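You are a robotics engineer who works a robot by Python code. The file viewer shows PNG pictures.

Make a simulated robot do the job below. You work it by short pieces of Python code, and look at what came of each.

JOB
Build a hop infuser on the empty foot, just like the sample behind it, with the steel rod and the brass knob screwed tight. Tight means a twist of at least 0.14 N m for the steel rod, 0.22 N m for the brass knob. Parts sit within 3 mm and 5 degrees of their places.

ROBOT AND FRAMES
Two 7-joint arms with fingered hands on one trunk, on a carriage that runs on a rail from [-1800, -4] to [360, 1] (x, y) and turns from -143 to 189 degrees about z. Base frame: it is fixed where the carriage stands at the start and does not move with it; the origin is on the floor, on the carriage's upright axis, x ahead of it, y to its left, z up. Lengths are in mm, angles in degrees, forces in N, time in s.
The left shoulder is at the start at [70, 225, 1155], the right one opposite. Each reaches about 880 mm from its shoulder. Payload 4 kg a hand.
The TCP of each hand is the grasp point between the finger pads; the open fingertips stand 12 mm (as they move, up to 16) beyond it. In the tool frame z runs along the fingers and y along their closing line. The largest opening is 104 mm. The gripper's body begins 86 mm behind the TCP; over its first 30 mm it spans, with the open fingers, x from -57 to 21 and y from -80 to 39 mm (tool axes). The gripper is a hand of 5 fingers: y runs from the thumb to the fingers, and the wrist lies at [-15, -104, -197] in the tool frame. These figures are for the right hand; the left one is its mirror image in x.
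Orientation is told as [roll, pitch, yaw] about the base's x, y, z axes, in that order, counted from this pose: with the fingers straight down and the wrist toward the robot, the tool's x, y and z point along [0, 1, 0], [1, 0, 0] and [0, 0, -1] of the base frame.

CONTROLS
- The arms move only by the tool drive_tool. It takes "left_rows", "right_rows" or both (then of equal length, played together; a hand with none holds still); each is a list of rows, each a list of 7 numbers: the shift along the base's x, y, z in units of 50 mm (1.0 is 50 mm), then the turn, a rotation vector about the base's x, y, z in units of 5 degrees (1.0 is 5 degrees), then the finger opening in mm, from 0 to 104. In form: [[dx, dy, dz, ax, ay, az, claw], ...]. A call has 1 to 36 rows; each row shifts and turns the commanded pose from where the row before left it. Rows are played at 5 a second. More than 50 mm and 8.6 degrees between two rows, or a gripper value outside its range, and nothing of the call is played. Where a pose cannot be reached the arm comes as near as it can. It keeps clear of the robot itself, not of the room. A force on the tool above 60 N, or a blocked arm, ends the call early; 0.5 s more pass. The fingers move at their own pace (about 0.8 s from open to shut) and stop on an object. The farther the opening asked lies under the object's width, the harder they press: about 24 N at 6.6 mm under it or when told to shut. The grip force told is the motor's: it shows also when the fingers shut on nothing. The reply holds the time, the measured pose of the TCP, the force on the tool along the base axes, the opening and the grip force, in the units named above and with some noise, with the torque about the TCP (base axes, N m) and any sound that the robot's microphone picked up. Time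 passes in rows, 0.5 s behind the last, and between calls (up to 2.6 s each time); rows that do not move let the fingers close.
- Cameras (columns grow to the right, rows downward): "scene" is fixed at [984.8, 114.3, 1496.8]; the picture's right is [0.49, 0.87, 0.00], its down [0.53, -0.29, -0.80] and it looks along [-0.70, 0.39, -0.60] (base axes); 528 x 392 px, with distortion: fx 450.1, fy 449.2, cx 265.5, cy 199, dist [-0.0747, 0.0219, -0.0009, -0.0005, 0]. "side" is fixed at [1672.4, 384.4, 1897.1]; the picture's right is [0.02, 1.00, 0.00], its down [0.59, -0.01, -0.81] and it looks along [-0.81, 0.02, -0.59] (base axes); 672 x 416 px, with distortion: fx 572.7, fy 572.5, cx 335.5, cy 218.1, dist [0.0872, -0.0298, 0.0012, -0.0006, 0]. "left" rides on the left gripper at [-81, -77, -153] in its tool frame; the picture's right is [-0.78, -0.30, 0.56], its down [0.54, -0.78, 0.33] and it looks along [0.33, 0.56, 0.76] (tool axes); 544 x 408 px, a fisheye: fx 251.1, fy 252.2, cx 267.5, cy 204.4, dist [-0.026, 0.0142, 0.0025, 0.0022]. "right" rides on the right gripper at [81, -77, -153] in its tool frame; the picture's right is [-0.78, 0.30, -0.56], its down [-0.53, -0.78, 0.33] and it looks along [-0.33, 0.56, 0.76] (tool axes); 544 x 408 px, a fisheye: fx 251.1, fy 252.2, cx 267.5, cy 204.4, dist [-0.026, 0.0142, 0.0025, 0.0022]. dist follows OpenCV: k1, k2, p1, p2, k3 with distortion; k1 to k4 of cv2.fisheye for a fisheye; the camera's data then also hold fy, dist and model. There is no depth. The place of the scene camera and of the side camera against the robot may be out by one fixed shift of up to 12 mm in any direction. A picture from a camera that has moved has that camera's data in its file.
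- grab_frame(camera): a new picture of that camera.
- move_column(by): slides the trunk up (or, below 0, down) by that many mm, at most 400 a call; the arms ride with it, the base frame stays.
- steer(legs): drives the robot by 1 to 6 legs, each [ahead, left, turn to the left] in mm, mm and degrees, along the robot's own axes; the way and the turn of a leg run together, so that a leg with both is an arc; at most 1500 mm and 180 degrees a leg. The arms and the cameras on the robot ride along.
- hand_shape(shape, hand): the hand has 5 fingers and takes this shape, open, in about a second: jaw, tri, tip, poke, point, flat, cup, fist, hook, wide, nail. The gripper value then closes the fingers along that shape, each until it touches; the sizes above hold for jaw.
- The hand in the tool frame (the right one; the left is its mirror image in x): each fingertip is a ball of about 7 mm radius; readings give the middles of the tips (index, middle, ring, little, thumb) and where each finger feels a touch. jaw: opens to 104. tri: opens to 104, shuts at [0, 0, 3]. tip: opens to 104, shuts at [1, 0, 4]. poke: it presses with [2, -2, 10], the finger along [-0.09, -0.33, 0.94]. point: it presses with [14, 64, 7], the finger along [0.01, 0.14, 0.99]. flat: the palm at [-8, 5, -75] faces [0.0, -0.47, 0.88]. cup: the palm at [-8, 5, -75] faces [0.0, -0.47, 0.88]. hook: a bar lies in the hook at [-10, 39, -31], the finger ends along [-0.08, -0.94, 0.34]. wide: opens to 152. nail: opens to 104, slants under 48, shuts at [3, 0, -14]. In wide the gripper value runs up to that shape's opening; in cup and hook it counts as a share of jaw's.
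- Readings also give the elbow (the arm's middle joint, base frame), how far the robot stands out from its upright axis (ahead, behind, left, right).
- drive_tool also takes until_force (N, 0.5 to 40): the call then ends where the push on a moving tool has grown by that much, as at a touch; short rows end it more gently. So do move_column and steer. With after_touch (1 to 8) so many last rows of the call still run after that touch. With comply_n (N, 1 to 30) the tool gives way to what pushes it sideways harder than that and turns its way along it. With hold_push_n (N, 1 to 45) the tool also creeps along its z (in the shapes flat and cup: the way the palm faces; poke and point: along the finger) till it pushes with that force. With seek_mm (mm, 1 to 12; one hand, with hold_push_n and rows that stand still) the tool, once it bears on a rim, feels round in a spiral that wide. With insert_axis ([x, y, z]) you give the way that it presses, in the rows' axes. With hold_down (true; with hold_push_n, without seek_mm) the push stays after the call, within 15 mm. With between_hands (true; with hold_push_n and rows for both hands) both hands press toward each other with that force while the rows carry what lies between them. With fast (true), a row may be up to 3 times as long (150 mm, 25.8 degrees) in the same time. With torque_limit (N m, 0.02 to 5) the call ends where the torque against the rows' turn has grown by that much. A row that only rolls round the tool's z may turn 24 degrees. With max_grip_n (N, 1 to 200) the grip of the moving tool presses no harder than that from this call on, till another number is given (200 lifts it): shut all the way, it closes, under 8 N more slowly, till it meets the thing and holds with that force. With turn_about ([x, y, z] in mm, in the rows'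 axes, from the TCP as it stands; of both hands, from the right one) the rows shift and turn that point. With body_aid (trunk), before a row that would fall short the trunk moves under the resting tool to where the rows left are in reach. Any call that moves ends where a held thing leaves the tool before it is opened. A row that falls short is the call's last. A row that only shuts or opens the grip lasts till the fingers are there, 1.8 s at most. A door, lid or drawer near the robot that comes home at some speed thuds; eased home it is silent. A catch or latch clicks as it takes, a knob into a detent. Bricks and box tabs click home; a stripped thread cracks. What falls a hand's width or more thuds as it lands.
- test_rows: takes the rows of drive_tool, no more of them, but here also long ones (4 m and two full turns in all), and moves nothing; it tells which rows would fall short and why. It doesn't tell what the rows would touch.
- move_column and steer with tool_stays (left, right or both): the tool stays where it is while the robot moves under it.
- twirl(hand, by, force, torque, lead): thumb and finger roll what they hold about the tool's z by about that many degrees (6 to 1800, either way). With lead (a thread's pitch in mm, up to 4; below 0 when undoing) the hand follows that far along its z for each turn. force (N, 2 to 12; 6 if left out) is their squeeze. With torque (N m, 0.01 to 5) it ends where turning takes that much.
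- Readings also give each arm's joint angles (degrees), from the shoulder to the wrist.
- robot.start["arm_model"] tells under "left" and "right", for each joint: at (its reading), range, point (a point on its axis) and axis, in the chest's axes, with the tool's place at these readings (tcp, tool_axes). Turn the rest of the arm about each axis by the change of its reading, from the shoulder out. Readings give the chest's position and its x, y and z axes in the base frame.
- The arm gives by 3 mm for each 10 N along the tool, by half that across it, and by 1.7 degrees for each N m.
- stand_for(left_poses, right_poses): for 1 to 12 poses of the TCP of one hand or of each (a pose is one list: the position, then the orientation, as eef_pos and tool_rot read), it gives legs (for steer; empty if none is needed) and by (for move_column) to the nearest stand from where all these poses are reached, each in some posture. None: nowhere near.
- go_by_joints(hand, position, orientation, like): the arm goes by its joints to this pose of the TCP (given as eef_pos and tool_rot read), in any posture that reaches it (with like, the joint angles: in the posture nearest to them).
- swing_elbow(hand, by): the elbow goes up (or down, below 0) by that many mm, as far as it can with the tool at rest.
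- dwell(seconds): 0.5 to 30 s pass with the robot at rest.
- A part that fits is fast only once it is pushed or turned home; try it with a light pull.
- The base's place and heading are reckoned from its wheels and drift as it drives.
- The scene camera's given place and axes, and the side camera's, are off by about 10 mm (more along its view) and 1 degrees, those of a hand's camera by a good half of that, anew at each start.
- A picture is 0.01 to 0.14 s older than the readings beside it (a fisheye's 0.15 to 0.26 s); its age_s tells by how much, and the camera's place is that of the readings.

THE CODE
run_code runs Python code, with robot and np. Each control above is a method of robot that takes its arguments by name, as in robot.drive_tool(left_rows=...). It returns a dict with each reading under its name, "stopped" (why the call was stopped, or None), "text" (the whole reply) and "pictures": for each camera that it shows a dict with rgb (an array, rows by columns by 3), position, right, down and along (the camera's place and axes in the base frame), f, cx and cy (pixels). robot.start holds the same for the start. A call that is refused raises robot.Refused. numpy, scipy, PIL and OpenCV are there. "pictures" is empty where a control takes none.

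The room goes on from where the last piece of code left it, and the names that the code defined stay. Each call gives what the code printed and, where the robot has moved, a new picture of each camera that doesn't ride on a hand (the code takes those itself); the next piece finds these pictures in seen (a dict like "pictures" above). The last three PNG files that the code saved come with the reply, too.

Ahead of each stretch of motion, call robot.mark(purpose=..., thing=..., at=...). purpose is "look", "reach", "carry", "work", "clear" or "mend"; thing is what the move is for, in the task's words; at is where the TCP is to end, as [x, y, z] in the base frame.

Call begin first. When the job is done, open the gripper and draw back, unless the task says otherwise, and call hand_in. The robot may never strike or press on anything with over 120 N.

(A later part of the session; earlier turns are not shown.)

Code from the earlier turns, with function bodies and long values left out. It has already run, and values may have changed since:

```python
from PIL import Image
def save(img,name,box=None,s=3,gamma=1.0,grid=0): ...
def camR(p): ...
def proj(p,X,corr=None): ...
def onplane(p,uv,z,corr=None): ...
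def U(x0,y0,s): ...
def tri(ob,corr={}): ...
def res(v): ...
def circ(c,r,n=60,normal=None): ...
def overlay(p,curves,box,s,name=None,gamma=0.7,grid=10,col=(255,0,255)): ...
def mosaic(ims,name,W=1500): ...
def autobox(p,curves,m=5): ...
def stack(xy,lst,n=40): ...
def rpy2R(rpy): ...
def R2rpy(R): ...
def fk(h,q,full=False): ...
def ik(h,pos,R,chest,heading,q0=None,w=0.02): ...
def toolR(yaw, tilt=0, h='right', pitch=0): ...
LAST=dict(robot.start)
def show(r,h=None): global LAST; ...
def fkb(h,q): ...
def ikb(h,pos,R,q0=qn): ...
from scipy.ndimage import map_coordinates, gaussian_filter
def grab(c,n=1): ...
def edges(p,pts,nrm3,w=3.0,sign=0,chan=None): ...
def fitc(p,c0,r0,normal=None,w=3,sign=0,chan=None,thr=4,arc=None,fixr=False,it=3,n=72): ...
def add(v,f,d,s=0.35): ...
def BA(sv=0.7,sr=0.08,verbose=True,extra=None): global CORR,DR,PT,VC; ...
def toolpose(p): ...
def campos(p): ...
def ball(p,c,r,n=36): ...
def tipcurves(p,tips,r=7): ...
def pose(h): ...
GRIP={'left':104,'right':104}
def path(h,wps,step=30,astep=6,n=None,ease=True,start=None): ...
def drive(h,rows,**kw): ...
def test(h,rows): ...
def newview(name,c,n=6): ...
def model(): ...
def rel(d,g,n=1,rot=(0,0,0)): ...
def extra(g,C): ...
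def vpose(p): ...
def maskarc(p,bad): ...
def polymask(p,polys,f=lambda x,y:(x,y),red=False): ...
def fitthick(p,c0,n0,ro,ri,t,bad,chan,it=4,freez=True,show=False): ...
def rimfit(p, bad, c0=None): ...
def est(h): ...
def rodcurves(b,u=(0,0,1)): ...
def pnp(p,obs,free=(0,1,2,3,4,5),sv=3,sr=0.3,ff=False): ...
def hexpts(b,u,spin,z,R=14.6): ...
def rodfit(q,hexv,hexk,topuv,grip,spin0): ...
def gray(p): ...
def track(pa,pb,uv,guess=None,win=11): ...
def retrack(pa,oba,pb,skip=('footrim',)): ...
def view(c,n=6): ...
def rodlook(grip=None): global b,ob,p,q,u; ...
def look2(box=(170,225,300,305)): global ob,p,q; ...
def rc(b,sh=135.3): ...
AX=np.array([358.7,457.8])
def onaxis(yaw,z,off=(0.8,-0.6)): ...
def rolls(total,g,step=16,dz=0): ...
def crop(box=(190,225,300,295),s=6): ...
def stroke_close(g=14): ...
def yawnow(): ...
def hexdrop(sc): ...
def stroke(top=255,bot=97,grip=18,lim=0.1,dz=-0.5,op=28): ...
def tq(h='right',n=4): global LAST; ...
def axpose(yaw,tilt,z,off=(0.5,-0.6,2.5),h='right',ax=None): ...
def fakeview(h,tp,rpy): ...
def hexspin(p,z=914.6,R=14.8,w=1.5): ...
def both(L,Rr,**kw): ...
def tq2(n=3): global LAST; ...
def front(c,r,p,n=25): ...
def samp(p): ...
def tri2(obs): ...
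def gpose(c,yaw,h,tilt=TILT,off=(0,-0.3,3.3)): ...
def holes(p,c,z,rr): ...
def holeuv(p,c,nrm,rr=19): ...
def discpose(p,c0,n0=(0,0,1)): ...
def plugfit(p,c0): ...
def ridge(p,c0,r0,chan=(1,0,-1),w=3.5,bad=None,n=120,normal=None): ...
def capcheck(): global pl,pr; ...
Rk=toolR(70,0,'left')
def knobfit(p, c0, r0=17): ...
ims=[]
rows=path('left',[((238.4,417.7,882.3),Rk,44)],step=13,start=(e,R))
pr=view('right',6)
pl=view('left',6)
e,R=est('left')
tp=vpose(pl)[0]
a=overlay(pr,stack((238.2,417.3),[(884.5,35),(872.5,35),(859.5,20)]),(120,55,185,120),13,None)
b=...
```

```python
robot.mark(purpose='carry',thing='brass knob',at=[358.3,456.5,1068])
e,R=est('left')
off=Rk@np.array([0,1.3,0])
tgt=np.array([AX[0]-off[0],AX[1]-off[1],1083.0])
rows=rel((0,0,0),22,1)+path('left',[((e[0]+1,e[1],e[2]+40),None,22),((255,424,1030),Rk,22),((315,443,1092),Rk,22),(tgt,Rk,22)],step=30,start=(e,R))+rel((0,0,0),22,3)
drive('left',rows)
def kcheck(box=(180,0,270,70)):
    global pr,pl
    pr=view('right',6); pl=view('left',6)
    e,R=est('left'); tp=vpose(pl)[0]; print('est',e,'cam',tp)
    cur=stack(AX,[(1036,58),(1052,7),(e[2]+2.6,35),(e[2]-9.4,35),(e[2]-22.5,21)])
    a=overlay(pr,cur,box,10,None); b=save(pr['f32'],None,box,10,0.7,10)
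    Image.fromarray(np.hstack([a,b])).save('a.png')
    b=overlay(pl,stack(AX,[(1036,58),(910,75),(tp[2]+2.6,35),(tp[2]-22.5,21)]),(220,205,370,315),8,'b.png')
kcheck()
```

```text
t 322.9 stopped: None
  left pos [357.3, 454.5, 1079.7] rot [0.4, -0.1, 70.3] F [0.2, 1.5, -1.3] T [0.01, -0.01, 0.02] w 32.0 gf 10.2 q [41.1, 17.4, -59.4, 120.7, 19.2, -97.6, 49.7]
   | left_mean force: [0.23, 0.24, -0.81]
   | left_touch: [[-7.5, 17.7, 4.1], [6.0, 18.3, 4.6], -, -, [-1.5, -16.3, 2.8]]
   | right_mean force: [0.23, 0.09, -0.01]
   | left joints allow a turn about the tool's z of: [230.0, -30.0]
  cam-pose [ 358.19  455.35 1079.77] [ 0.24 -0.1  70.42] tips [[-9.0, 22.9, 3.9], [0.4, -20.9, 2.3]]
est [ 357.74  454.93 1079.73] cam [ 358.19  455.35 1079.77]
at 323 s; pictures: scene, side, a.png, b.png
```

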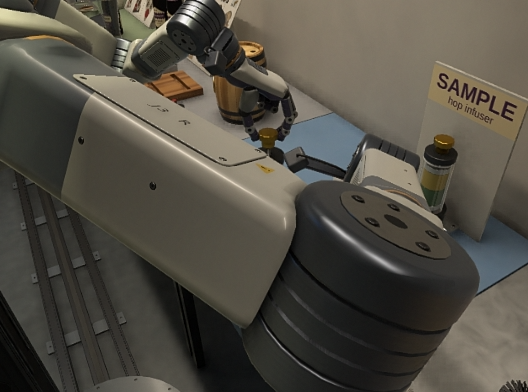

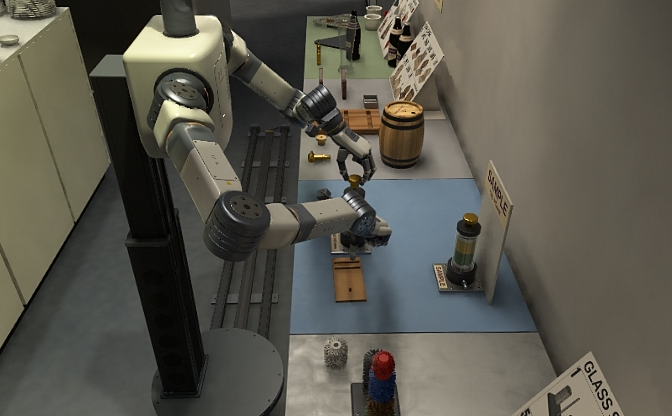

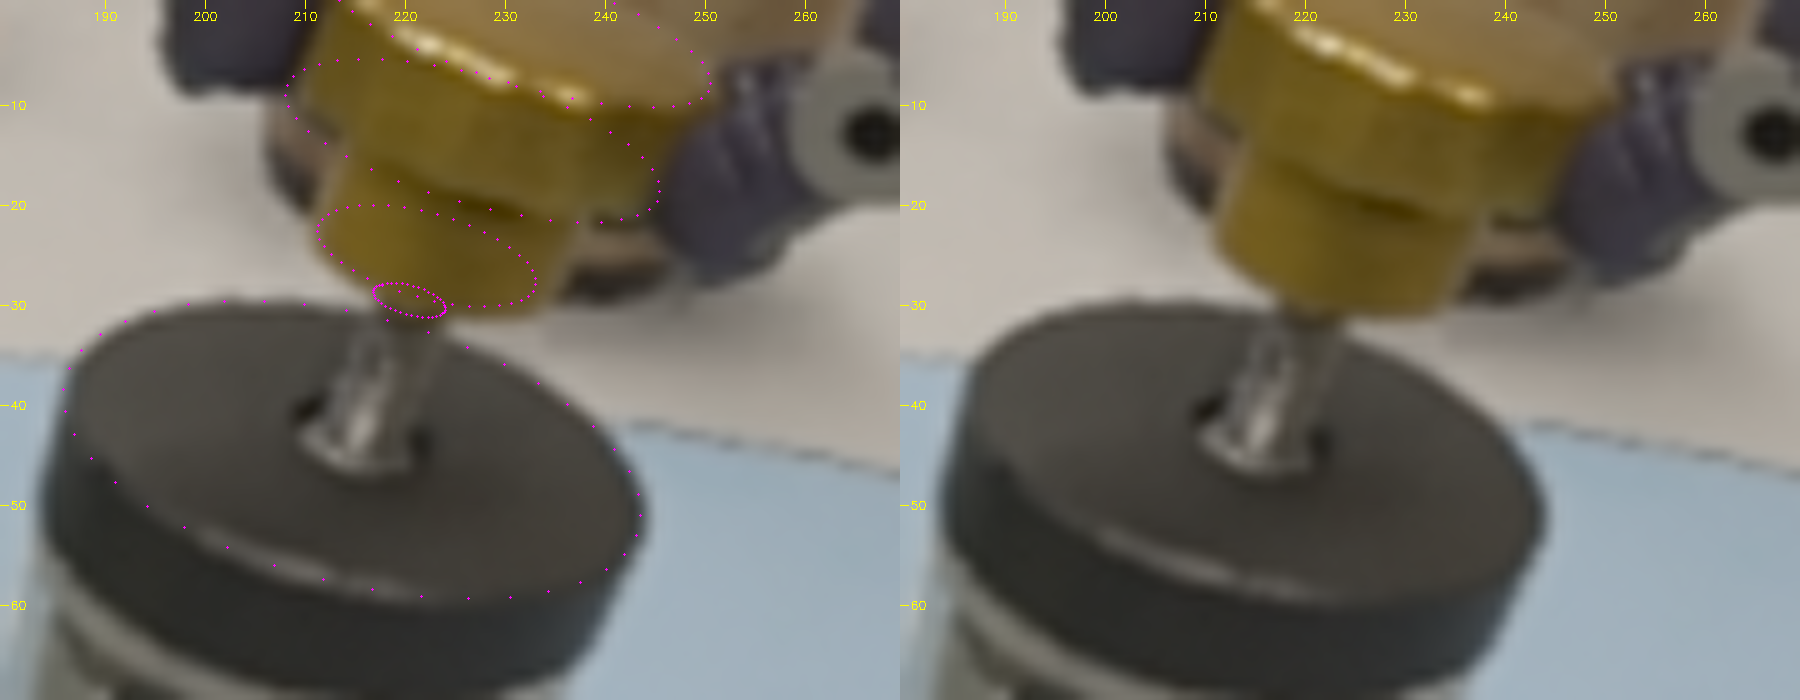

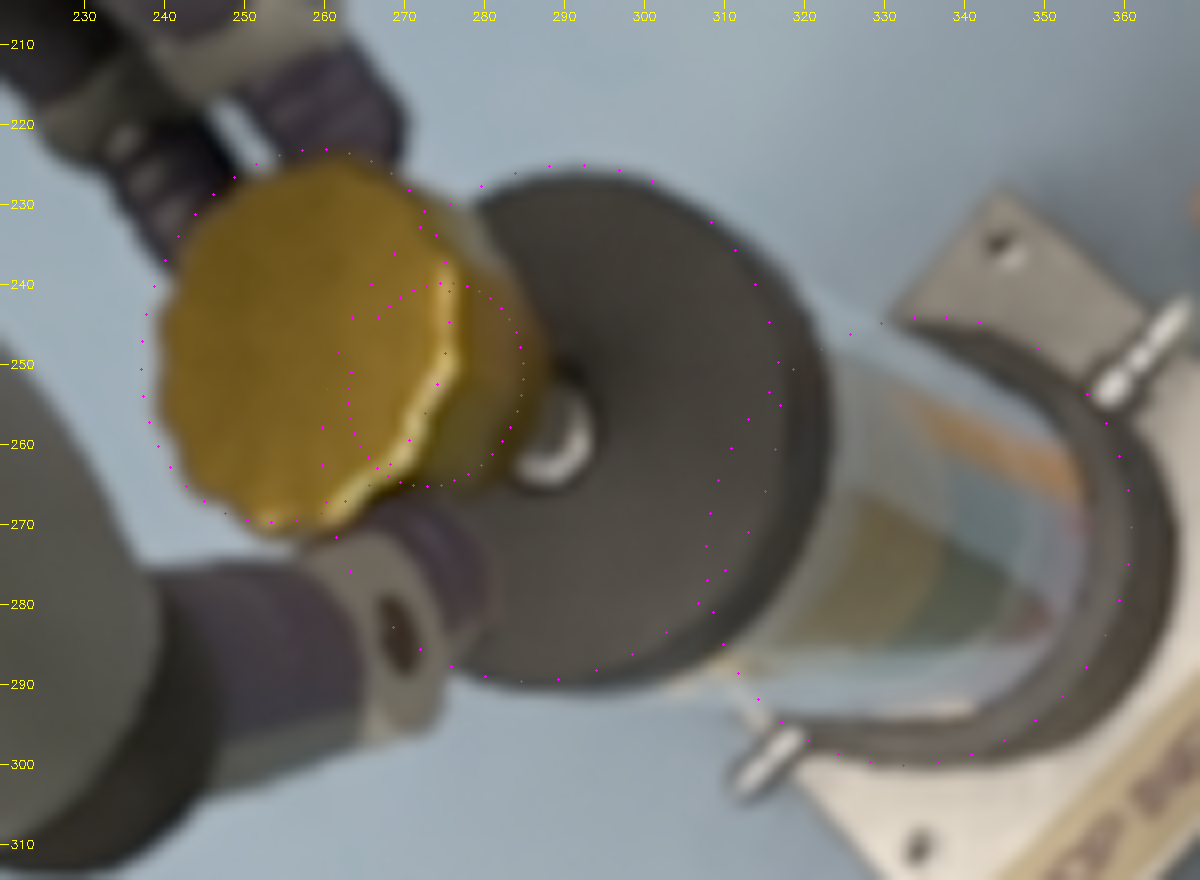

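```python
rows=rel((0,-0.3,-3),22,1)+rel((0,0,-18),22,12)
drive('left',rows,until_force=2.5)
r=robot.dwell(seconds=0.6); show(r,'left')
kcheck()
```

```text
t 325.8 stopped: stopped in row 12 (left hand): the force on the tool changed by as much as was asked; the commanded pose now lies on the row's line, as far along as the tool got
  left pos [356.8, 454.7, 1066.0] rot [0.4, 0.0, 70.4] F [-1.3, 1.0, -0.2] T [0.01, 0.01, 0.0] w 32.1 gf 10.3 q [39.7, 18.0, -60.2, 119.9, 17.8, -95.5, 49.7]
   | left_touch: [[-6.7, 17.6, 3.4], [7.4, 17.6, 3.9], -, -, [0.0, -15.3, 3.3]]
   | left joints allow a turn about the tool's z of: [230.0, -30.0]
   | stopped in row 12 (left hand): the force on the tool changed by as much as was asked; the commanded pose now lies on the row's line, as far along as the tool got
  cam-pose [ 358.24  455.01 1067.02] [ 0.19 -0.11 70.45] tips [[-9.0, 22.9, 3.9], [0.4, -20.9, 2.3]]
t 326.4 stopped: None
  left pos [356.9, 454.7, 1065.9] rot [0.4, 0.0, 70.4] F [-1.7, 0.9, 0.7] T [0.02, 0.0, 0.01] w 32.1 gf 10.4 q [39.8, 17.9, -60.2, 119.8, 17.8, -95.6, 49.7]
   | left_mean force: [-1.34, 1.09, 0.33]
   | left_touch: [[-6.6, 18.0, 3.7], [6.0, 17.8, 3.5], -, -, [-0.1, -15.4, 3.4]]
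   | right_mean force: [0.0, -0.34, -0.01]
est [ 357.58  454.85 1066.45] cam [ 358.27  455.   1067.01]
at 326 s; pictures: scene, side, a.png, b.png
```

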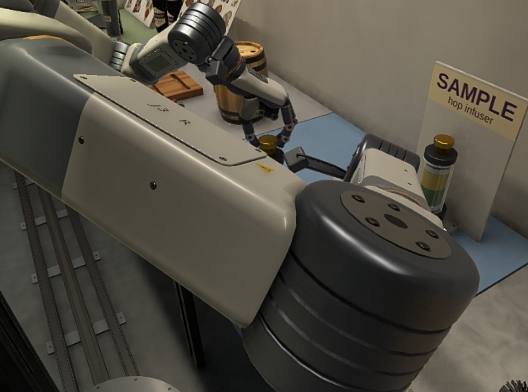

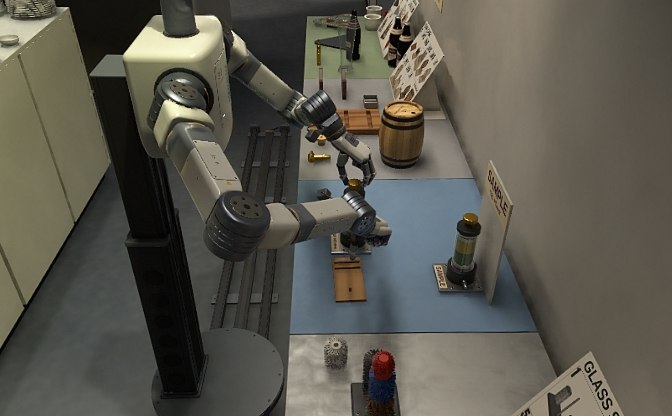

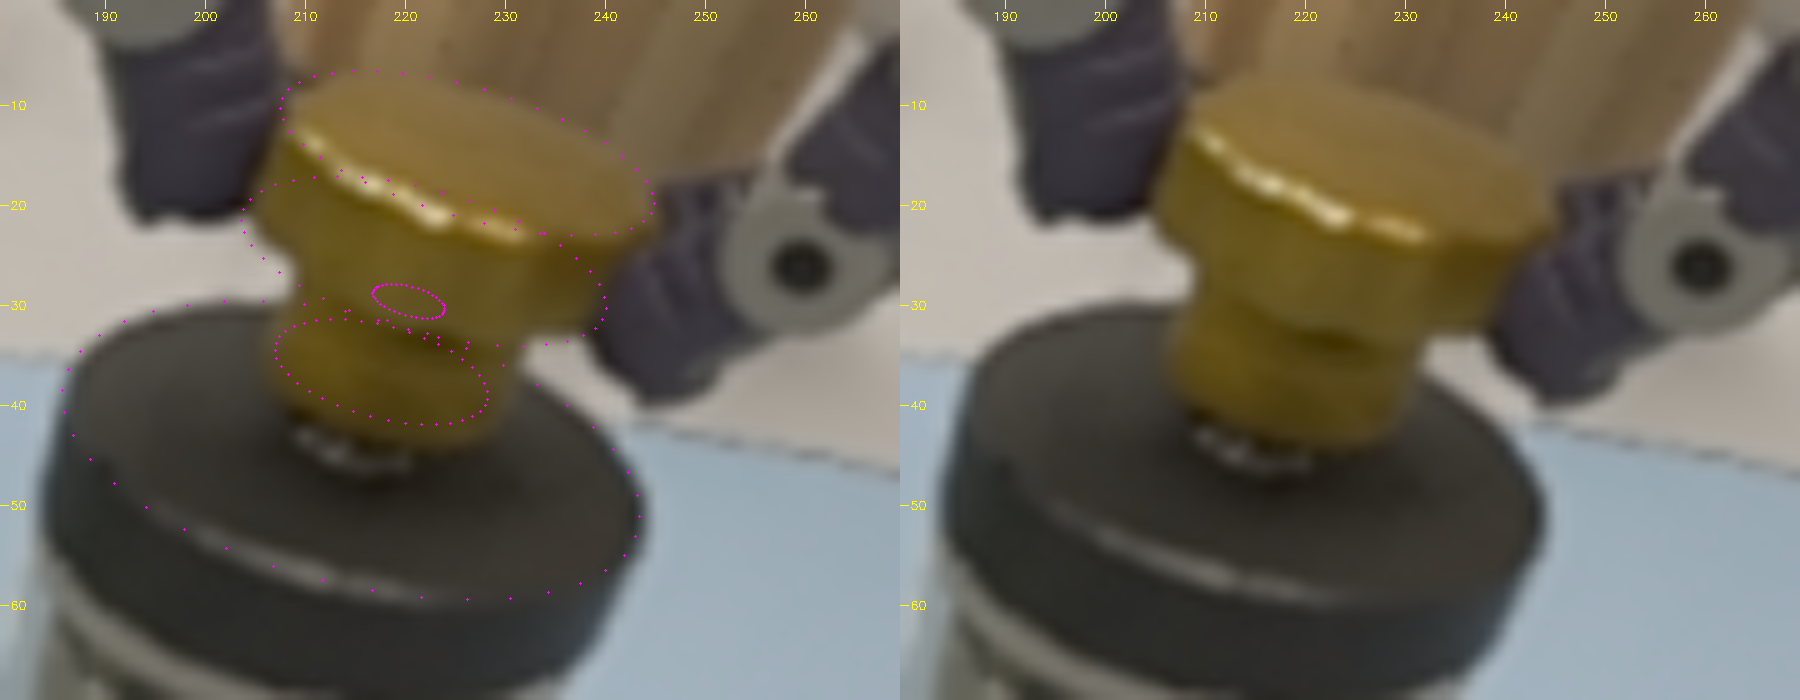

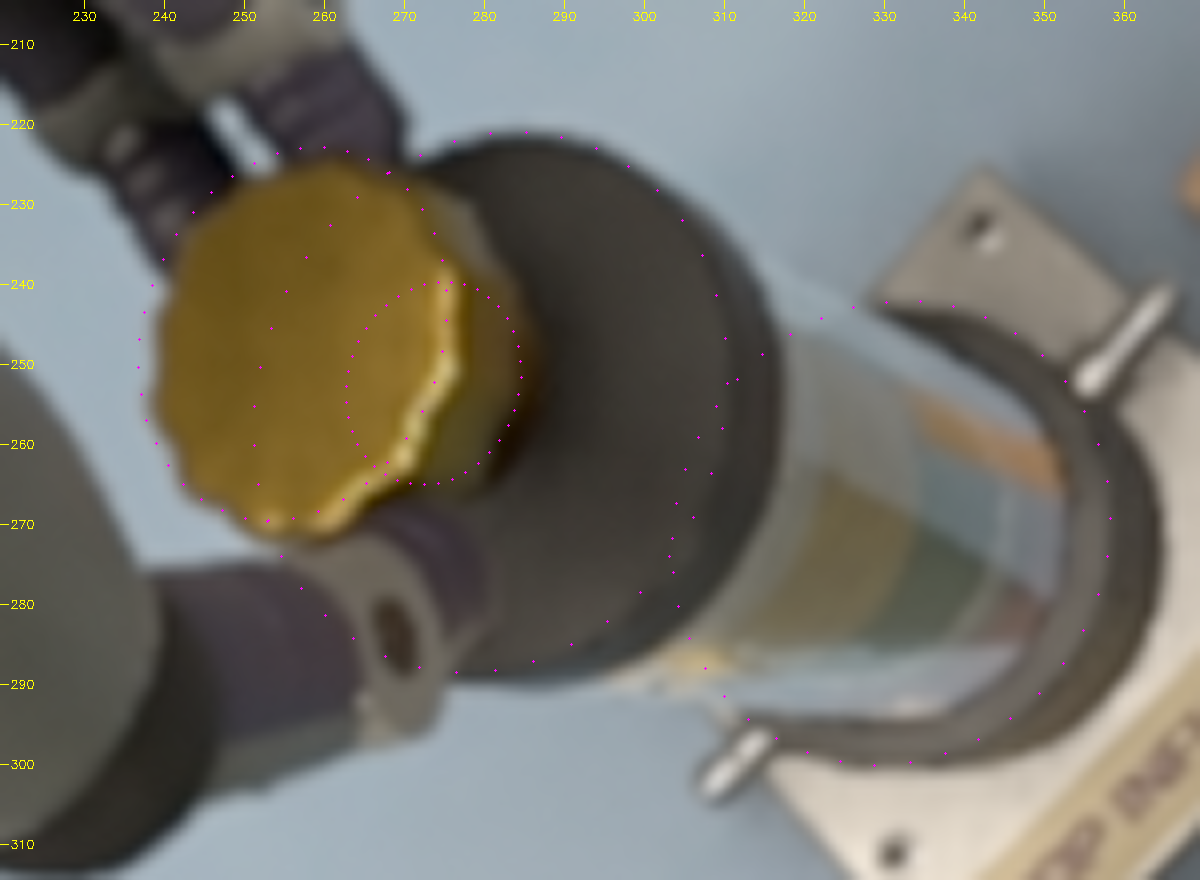

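```python
def erolls(y0,total,g,ecc=1.8,step=14,dz=0,dxy=(0,0),gs=None):
    n=int(np.ceil(abs(total)/step))+1; w=np.ones(n)
    if n>3: w[0]=w[-1]=0.5
    w/=w.sum(); rows=[]; y=y0
    u=lambda y:np.array([np.cos(np.radians(y)),np.sin(np.radians(y))])
    for i,a in enumerate(w):
        y2=y+total*a; d=-ecc*(u(y2)-u(y))+np.array(dxy)*a; y=y2
        rows.append([float(d[0]/50),float(d[1]/50),float(dz*a/50),0,0,float(total*a/5),float(g if gs is None else gs[min(i,len(gs)-1)])])
    return rows
robot.mark(purpose='work',thing='brass knob',at=[358.7,457.8,1060])
rows=erolls(70.4,-165,22,ecc=2.0,dz=-1.2)
try:
    drive('left',rows+rel((0,0,0),22,2),torque_limit=0.15)
except robot.Refused as ex:
    print('refused',ex)
kcheck()
```

```text
t 329.5 stopped: None
  left pos [358.9, 459.3, 1066.6] rot [0.4, -0.1, -95.0] F [1.7, -2.1, 2.4] T [0.0, -0.02, 0.03] w 32.3 gf 10.2 q [75.4, 5.1, -87.2, 67.7, 108.2, -104.9, -119.0]
   | left_mean force: [0.22, -2.48, 2.25]
   | left_touch: [[-7.8, 18.2, 4.6], [6.7, 17.9, 2.9], -, -, [-0.7, -16.6, 2.5]]
   | right_mean force: [0.15, -0.16, 0.04]
   | left joints allow a turn about the tool's z of: [70.0, -270.0]
  cam-pose [ 359.85  459.39 1064.67] [  0.35  -0.2  -94.88] tips [[-9.0, 22.9, 3.9], [0.4, -20.9, 2.3]]
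est [ 359.37  459.34 1065.63] cam [ 359.85  459.39 1064.67]
at 330 s; pictures: scene, side, a.png, b.png
```

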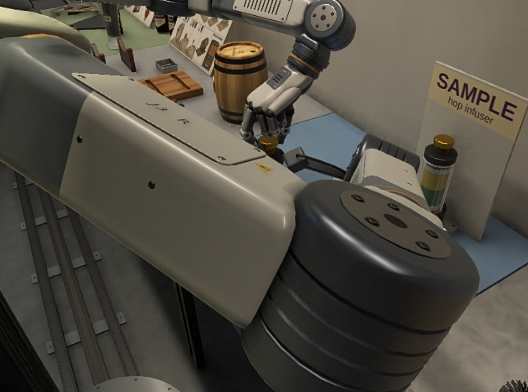

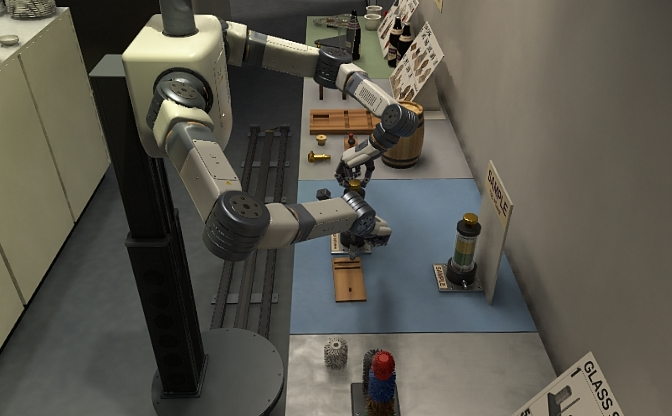

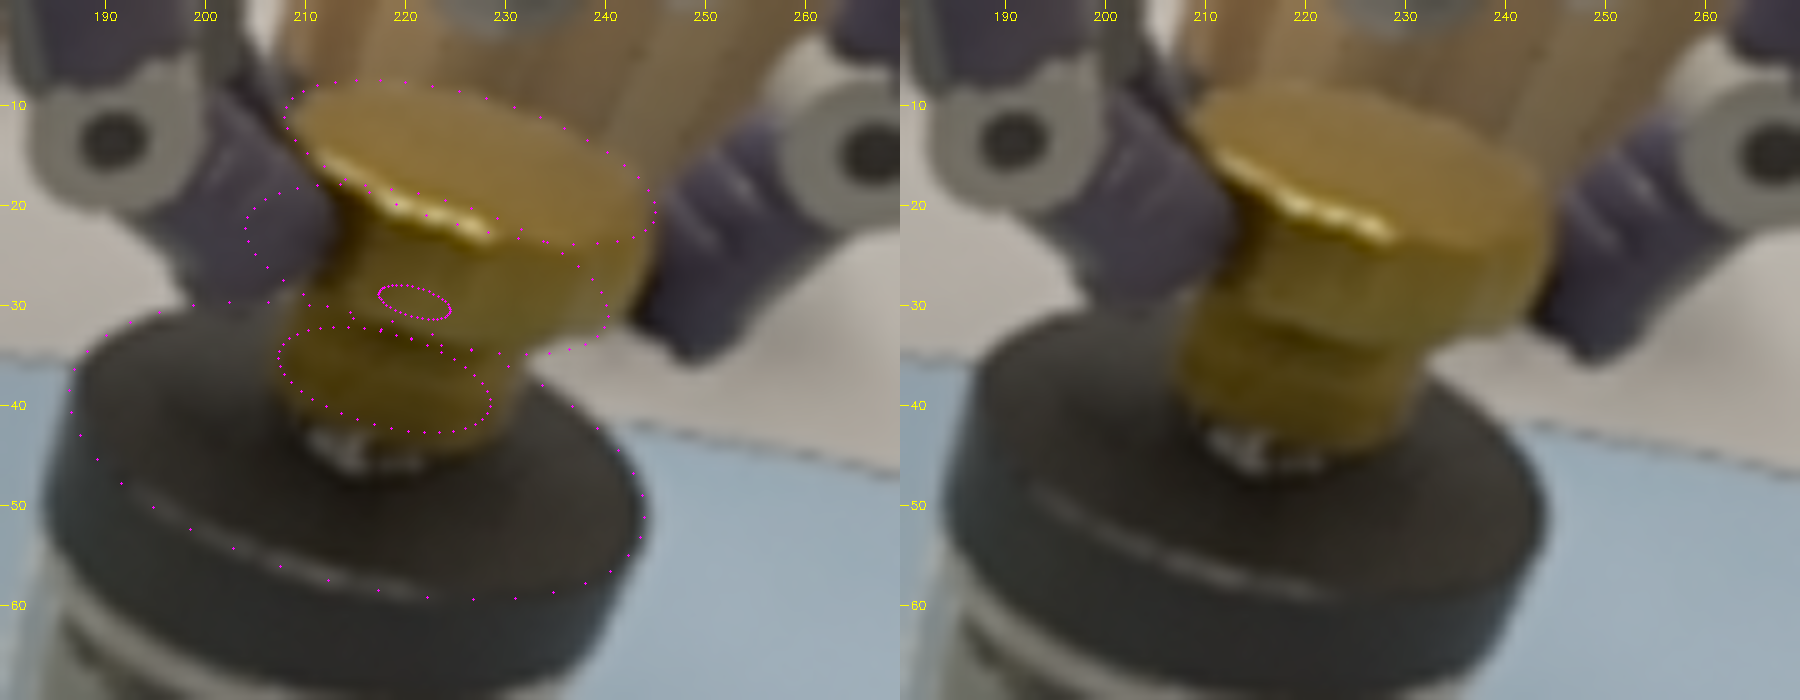

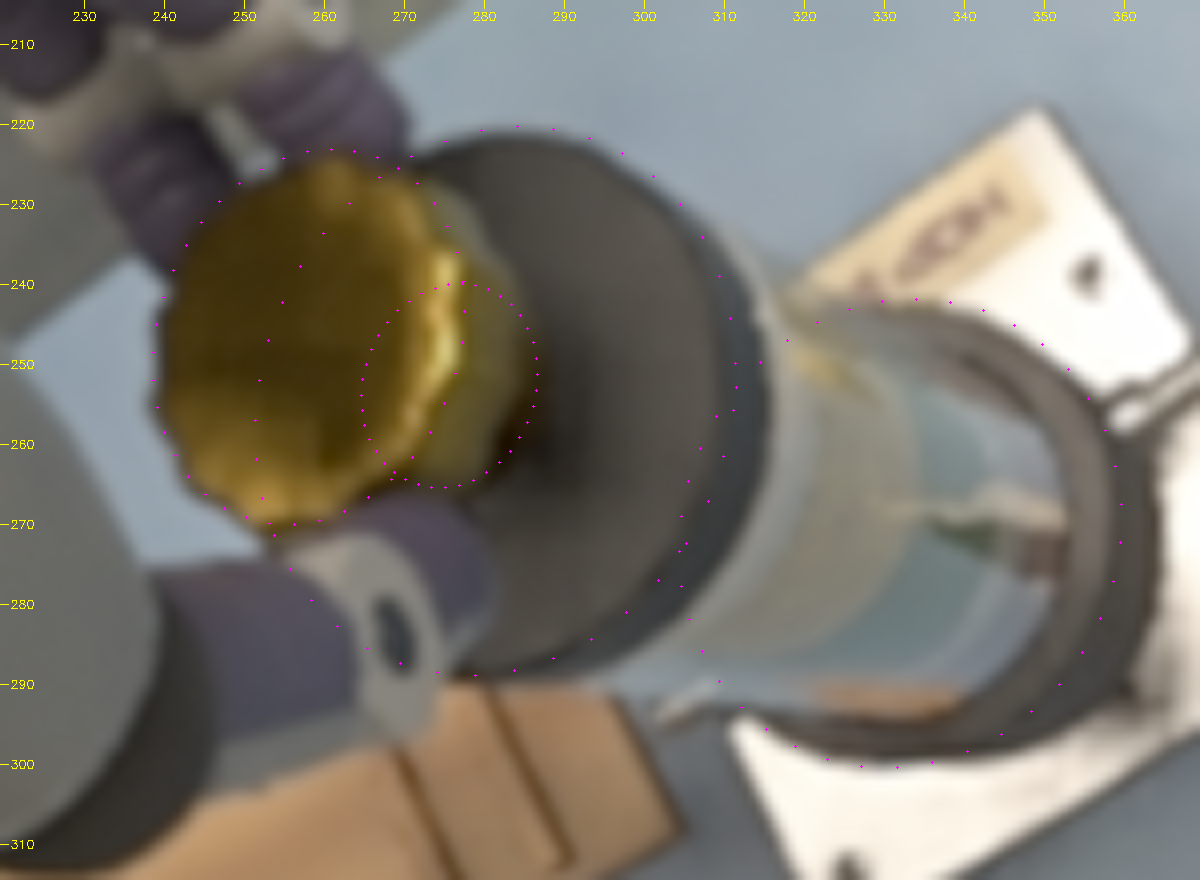

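```python
print(LAST['left_elbow'] if 'left_elbow' in LAST else [k for k in LAST if 'elbow' in k])
def kheight(p):
    # height of the stem's lower front edge and of the head's top, from the right camera
    best=[]
    img=p['f32']@np.array([1,0.3,-1.3])
    cam=np.array(p['position']); d=cam[:2]-np.array(AX)[:2]; a0=np.arctan2(d[1],d[0])
    ang=a0+np.radians(np.linspace(-35,45,25))
    zs=np.arange(1030,1052,0.1); prof=[]
    for z in zs:
        P=np.c_[AX[0]+11.5*np.cos(ang),AX[1]+0.4+11.5*np.sin(ang),np.full(len(ang),z)]
        uv=proj(p,P); prof.append(map_coordinates(img,[uv[:,1],uv[:,0]],order=3).mean())
    prof=np.array(prof); g=np.gradient(gaussian_filter(prof,4)); return round(float(zs[g.argmax()]),2)
print('bottom',kheight(pr))
def kstroke(y0=-95,total=165,grip=10,tl=0.15,dz=-0.55,dxy=(0,0),dzb=0,ecc=1.3):
    global pr
    back=rel((0,0,0),46,1)+erolls(y0,70-y0,46,ecc=ecc,step=21,dxy=dxy,dz=dzb)
    r=robot.drive_tool(left_rows=back+rel((0,0,0),22,1),max_grip_n=grip); GRIP['left']=22
    print(' regrip',r['stopped'],r['left_eef_pos'],r['left_tool_rot'],'F',r['left_contact_force'],'gf',r['left_finger_force'],np.array(r['left_fingertips'])[[0,1,4]].tolist())
    if r['stopped']: show(r,'left'); return r
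    r=robot.drive_tool(left_rows=erolls(70,-total,22,ecc=ecc,step=16,dz=dz),torque_limit=tl)
    show(r,'left'); pr=view('right',4); print('  knob bottom',kheight(pr)); return r
for i in range(2):
    r=kstroke(dxy=(0.15,-0.3) if i==0 else (0,0))
    if r['stopped']: break
kcheck()
```

```text
[106.0, 398.1, 1288.3]
bottom 1042.1
 regrip None [358.8, 457.0, 1066.2] [0.2, -0.1, 70.2] F [-0.5, 0.3, 0.4] gf 8.1 [[-8.8, 21.7, 4.5], [8.6, 21.9, 3.4], [0.4, -23.1, 3.2]]
t 337.6 stopped: None
  left pos [359.5, 459.1, 1065.2] rot [1.1, -0.1, -95.0] F [-3.4, -3.6, -0.3] T [-0.02, 0.02, 0.05] w 31.3 gf 10.5 q [75.8, 5.3, -87.9, 68.0, 109.1, -104.0, -119.2]
   | left_touch: [[-8.4, 16.9, 4.5], [6.9, 17.1, 3.6], -, -, [-0.9, -17.4, 3.8]]
   | left joints allow a turn about the tool's z of: [70.0, -270.0]
  knob bottom 1040.6
 regrip None [358.9, 456.1, 1062.8] [0.4, 0.0, 70.0] F [-1.4, -1.0, 0.1] gf 9.9 [[-8.8, 21.7, 4.5], [8.4, 21.6, 2.9], [0.4, -21.7, 3.0]]
t 345.0 stopped: None
  left pos [359.5, 458.0, 1062.8] rot [0.6, 0.1, -94.5] F [-3.6, -2.4, -0.1] T [-0.03, 0.0, 0.03] w 29.4 gf 9.7 q [75.1, 5.4, -86.7, 68.3, 107.9, -104.7, -118.3]
   | left_touch: [[-7.7, 17.8, 4.1], [7.2, 18.5, 4.2], -, -, [-1.2, -16.5, 2.9]]
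   | left joints allow a turn about the tool's z of: [70.0, -270.0]
  knob bottom 1040.9
est [ 359.6   458.63 1062.9 ] cam [ 359.7   459.26 1062.99]
at 345 s; pictures: scene, side, a.png, b.png
```

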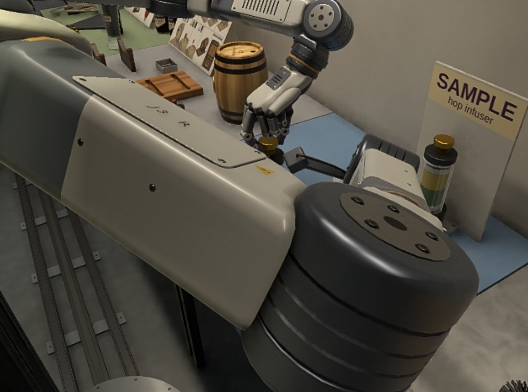

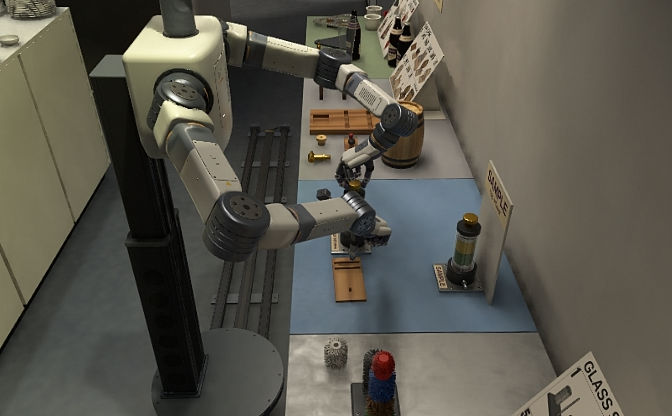

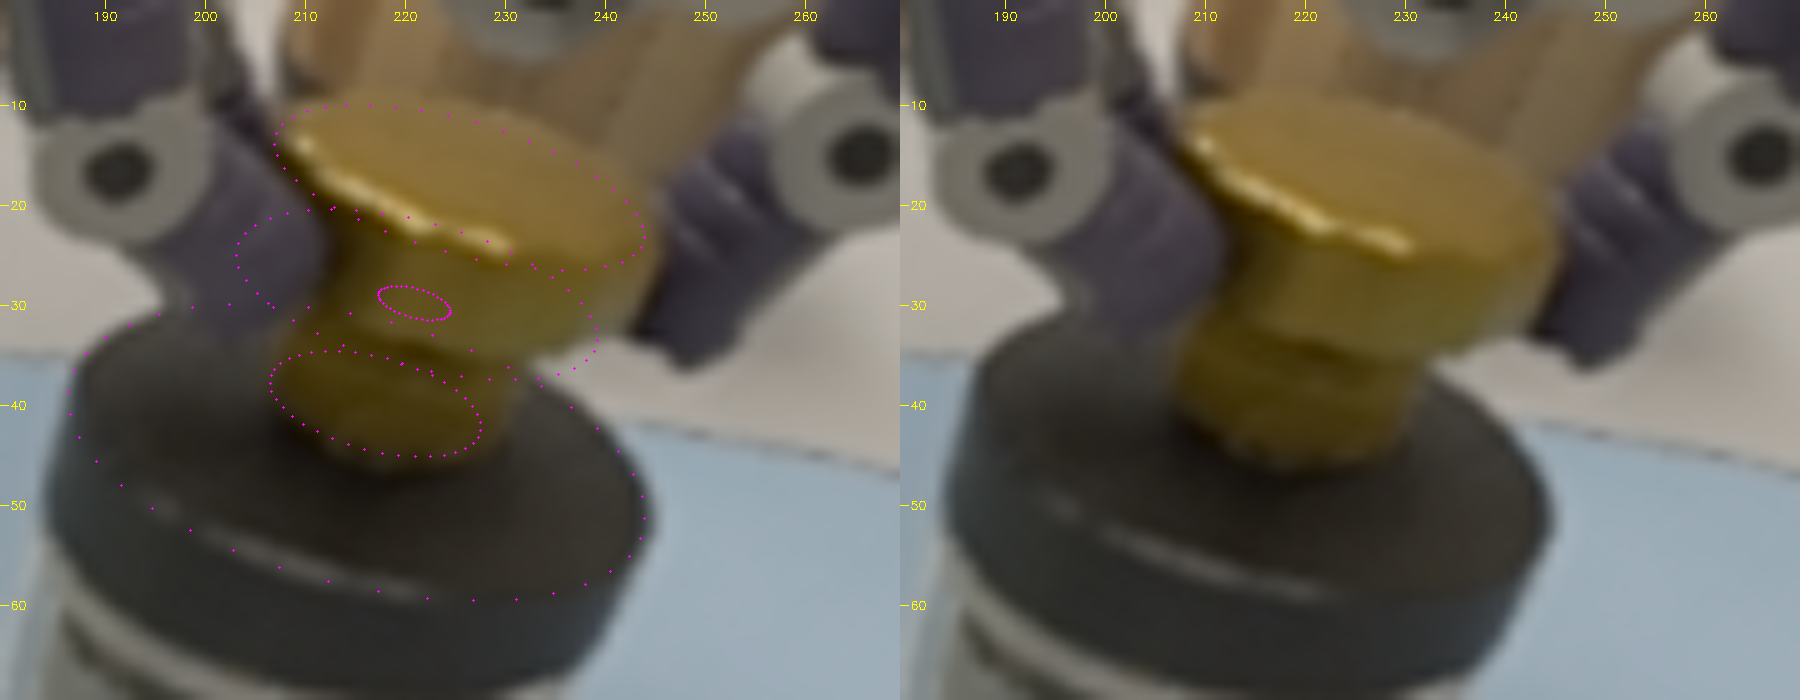

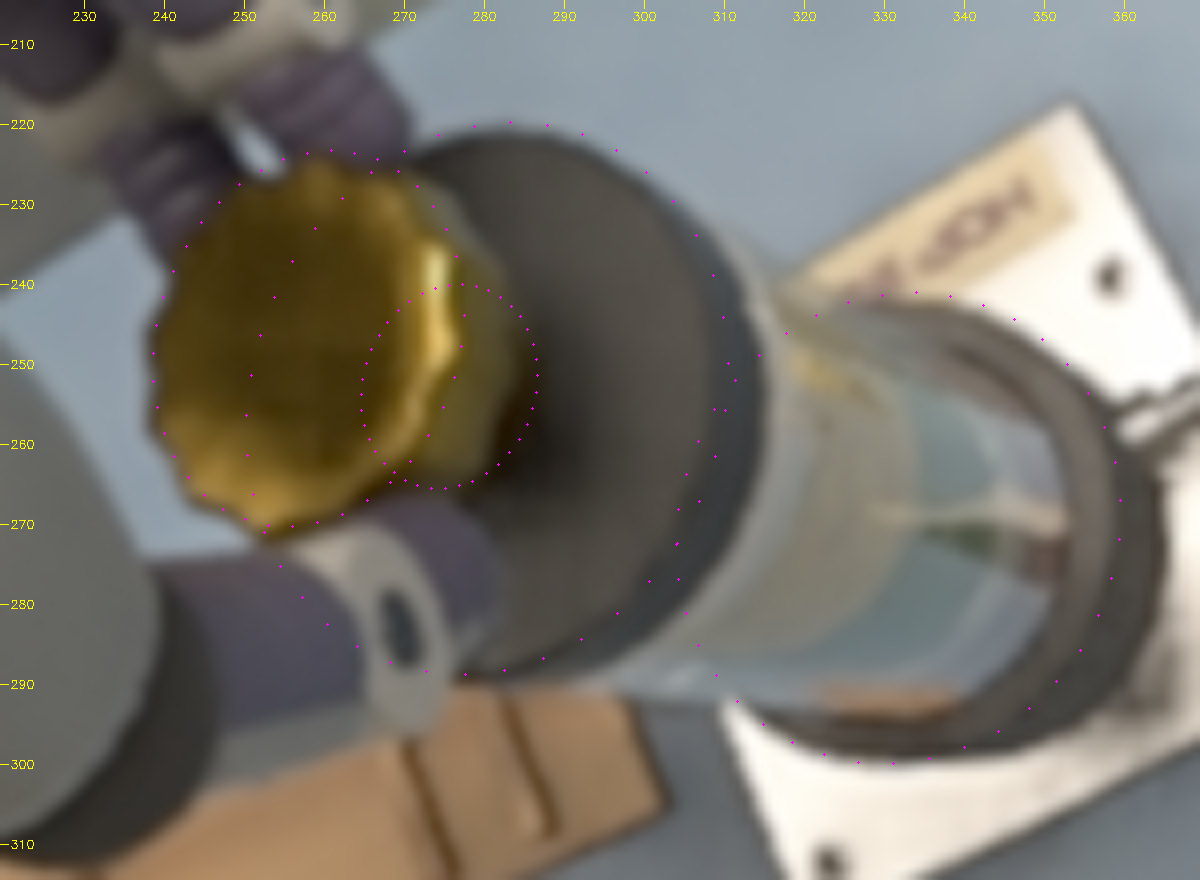

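```python
for i in range(5):
    r=kstroke(dxy=(-0.4,-0.4) if i==0 else (0,0))
    if r['stopped']: break
kcheck()
```

```text
regrip None [357.6, 456.3, 1063.5] [0.5, -0.2, 70.0] F [-0.8, -0.5, 0.3] gf 10.2 [[-8.4, 21.8, 4.0], [8.7, 22.1, 4.1], [-0.3, -22.6, 3.4]]
t 352.1 stopped: None
  left pos [359.3, 458.2, 1062.1] rot [0.4, -0.3, -95.0] F [0.4, -2.6, 1.8] T [-0.02, -0.02, 0.01] w 30.5 gf 9.3 q [75.5, 4.9, -87.8, 67.6, 108.6, -104.6, -119.1]
   | left_touch: [[-6.5, 18.6, 3.3], [7.6, 17.9, 3.7], -, -, [-1.4, -17.5, 2.8]]
   | left joints allow a turn about the tool's z of: [70.0, -270.0]
  knob bottom 1040.4
 regrip None [358.6, 455.8, 1061.1] [0.3, -0.1, 69.9] F [-0.6, -0.9, -0.7] gf 10.4 [[-7.9, 20.9, 3.8], [8.7, 22.1, 4.1], [-0.3, -23.3, 3.9]]
t 359.3 stopped: None
  left pos [358.8, 457.7, 1060.2] rot [0.7, -0.3, -95.0] F [-2.5, -0.9, 0.8] T [0.0, 0.0, 0.06] w 31.8 gf 9.9 q [74.3, 5.2, -86.4, 67.8, 107.1, -105.0, -119.1]
   | left_touch: [[-7.2, 17.8, 2.6], [7.8, 17.7, 2.7], -, -, [-1.1, -16.4, 3.4]]
   | left joints allow a turn about the tool's z of: [70.0, -270.0]
  knob bottom 1039.3
 regrip None [361.1, 454.6, 1061.2] [0.4, 0.0, 70.0] F [-1.0, -0.8, -0.8] gf 10.0 [[-8.0, 20.6, 4.4], [8.9, 21.6, 2.7], [-0.3, -23.2, 2.9]]
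t 366.4 stopped: None
  left pos [357.3, 459.3, 1060.7] rot [0.5, 0.2, -94.9] F [-1.6, -1.4, 1.5] T [-0.02, -0.02, 0.03] w 31.5 gf 10.4 q [75.0, 5.3, -87.2, 68.1, 107.8, -104.5, -118.8]
   | left_touch: [[-6.2, 16.6, 3.1], [7.4, 18.0, 2.4], -, -, [-0.3, -16.0, 3.3]]
   | left joints allow a turn about the tool's z of: [60.0, -270.0]
  knob bottom 1039.9
 regrip None [357.7, 456.0, 1058.7] [0.3, -0.2, 70.2] F [0.6, -1.2, 0.7] gf 8.7 [[-7.8, 22.3, 3.9], [9.2, 21.8, 3.3], [0.8, -21.8, 2.9]]
t 373.5 stopped: None
  left pos [357.8, 457.4, 1059.1] rot [0.6, 0.0, -95.0] F [0.4, -0.2, 0.2] T [0.04, -0.01, 0.02] w 30.1 gf 9.8 q [74.1, 5.4, -86.0, 68.3, 106.6, -105.2, -118.8]
   | left_touch: [[-6.2, 18.3, 2.1], [6.5, 18.3, 2.6], -, -, [1.4, -17.8, 2.3]]
   | left joints allow a turn about the tool's z of: [70.0, -270.0]
  knob bottom 1041.3
 regrip None [357.2, 457.6, 1059.1] [0.2, 0.0, 69.9] F [-0.2, 0.0, 0.0] gf 10.3 [[-8.8, 22.2, 3.3], [8.9, 21.2, 3.3], [0.4, -22.3, 2.7]]
t 380.5 stopped: None
  left pos [358.4, 457.6, 1058.3] rot [0.2, -0.1, -95.3] F [-0.2, 0.3, -0.4] T [0.0, 0.04, 0.02] w 28.8 gf 10.4 q [74.7, 5.0, -87.2, 67.8, 107.3, -104.8, -119.0]
   | left_touch: [[-7.4, 18.4, 2.6], [7.7, 16.9, 2.4], -, -, [0.1, -16.8, 2.6]]
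   | left joints allow a turn about the tool's z of: [60.0, -270.0]
  knob bottom 1051.3
est [ 358.58  457.13 1058.44] cam [ 358.75  456.65 1058.59]
at 381 s; pictures: scene, side, a.png, b.png
```

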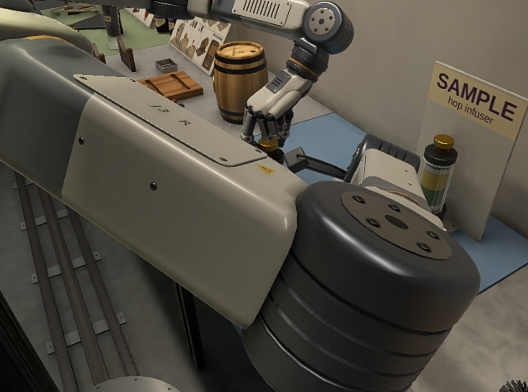

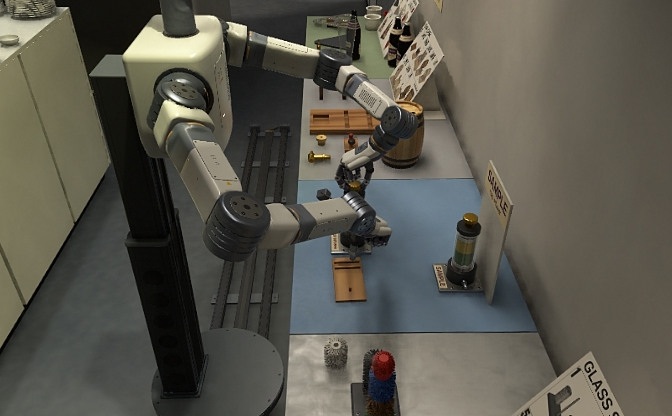

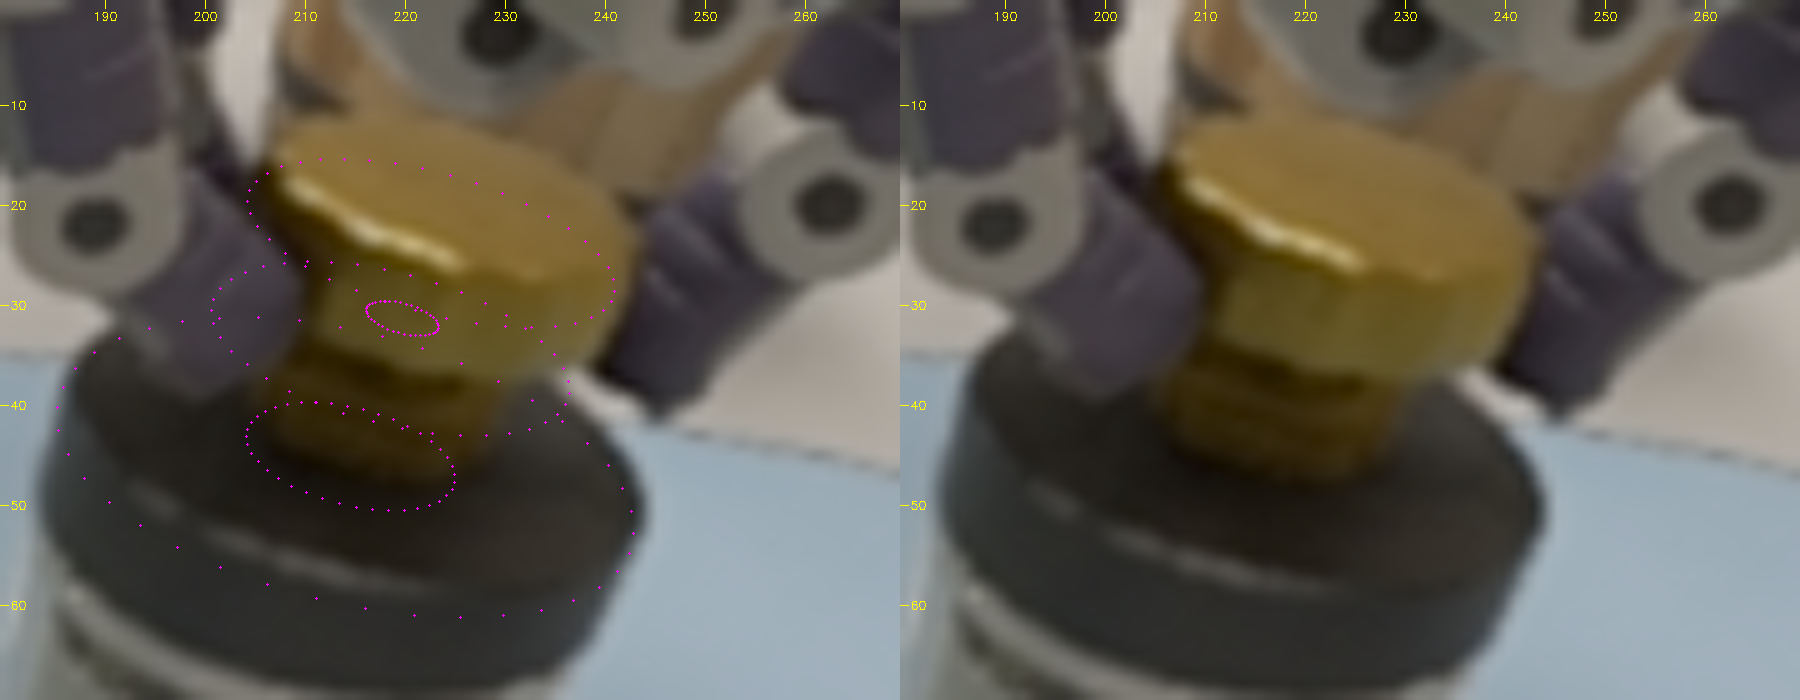

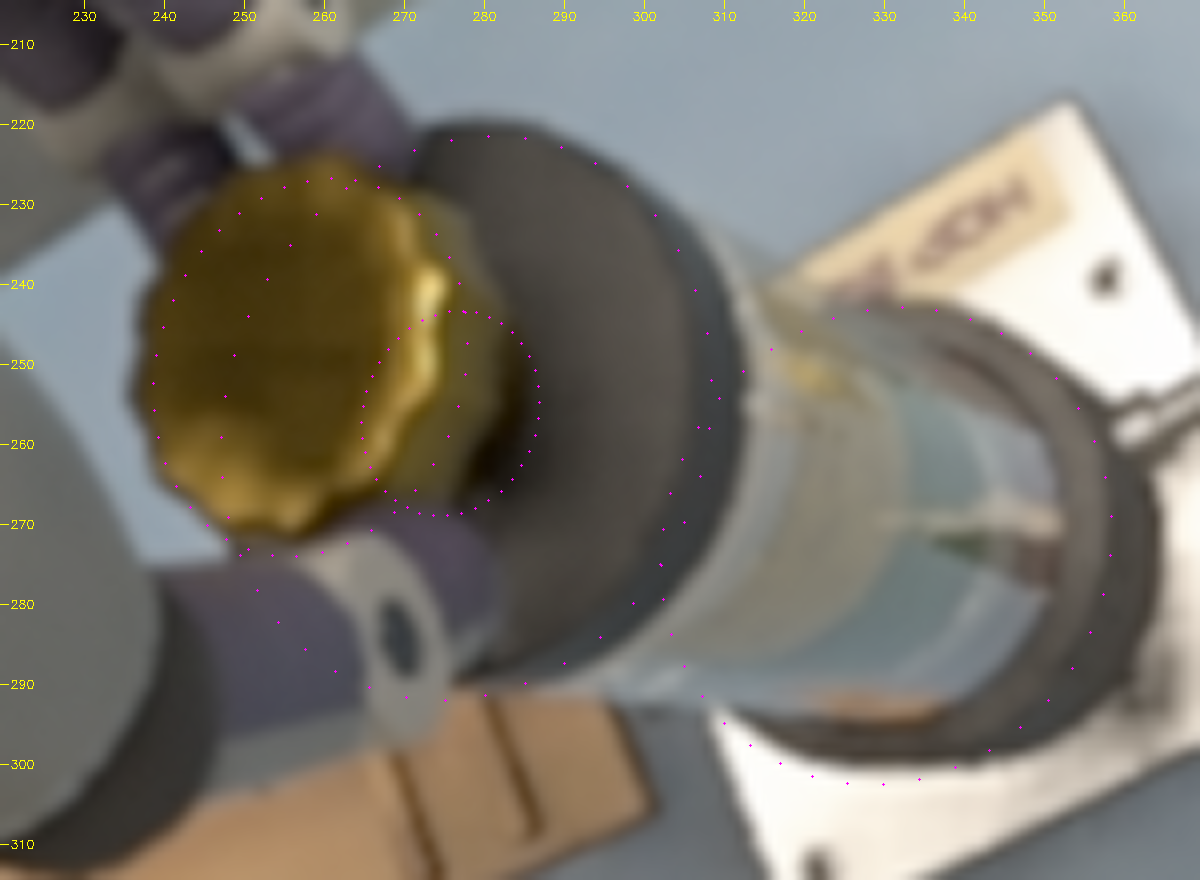

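```python
for i in range(4):
    r=kstroke(dzb=2.8 if i==0 else 0.3,grip=14,tl=0.14)
    if r['stopped']: break
tq('left',3)
kcheck()
```

```text
regrip None [358.2, 457.4, 1061.1] [0.1, -0.2, 70.1] F [0.3, 0.6, 0.6] gf 13.8 [[-8.9, 21.3, 4.3], [9.0, 20.5, 5.0], [0.4, -22.3, 2.7]]
t 387.9 stopped: None
  left pos [359.2, 457.5, 1060.3] rot [0.2, 0.0, -95.2] F [-1.9, -2.0, 2.0] T [-0.03, 0.03, 0.05] w 27.9 gf 13.5 q [74.1, 5.0, -86.0, 68.0, 106.6, -105.5, -118.6]
   | left_touch: [[-7.6, 17.0, 4.1], [7.8, 15.6, 4.4], -, -, [-1.1, -16.5, 3.2]]
   | left joints allow a turn about the tool's z of: [70.0, -270.0]
  knob bottom 1051.0
 regrip None [359.0, 454.7, 1060.3] [0.4, -0.3, 69.9] F [-0.3, 1.5, 0.3] gf 14.1 [[-9.1, 21.6, 3.8], [9.6, 22.1, 3.3], [-0.3, -21.3, 2.1]]
t 393.9 stopped: stopped in row 6 (left hand): the torque grew by the amount asked; the commanded pose is now the measured one
  left pos [357.0, 456.6, 1060.0] rot [0.4, 0.0, 2.7] F [-0.9, -0.6, 1.7] T [-0.02, -0.02, 0.13] w 29.8 gf 14.2 q [64.2, 31.4, -78.6, 105.0, 79.3, -57.7, -19.4]
   | left_touch: [[-7.3, 17.5, 3.8], [7.0, 17.2, 3.6], -, -, [-1.6, -16.9, 2.7]]
   | left joints allow a turn about the tool's z of: [160.0, -170.0]
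   | stopped in row 6 (left hand): the torque grew by the amount asked; the commanded pose is now the measured one
  knob bottom 1051.3
  torque [ 0.02 -0.01  0.17] [0.15 0.2  0.15] F [-0.36 -0.88  0.93] gf 14.5 [[-9.1, 21.6, 3.8], [-2.1, -22.1, 2.1]]
est [ 357.25  457.01 1060.12] cam [ 357.51  457.62 1060.15]
at 395 s; pictures: scene, side, a.png, b.png
```

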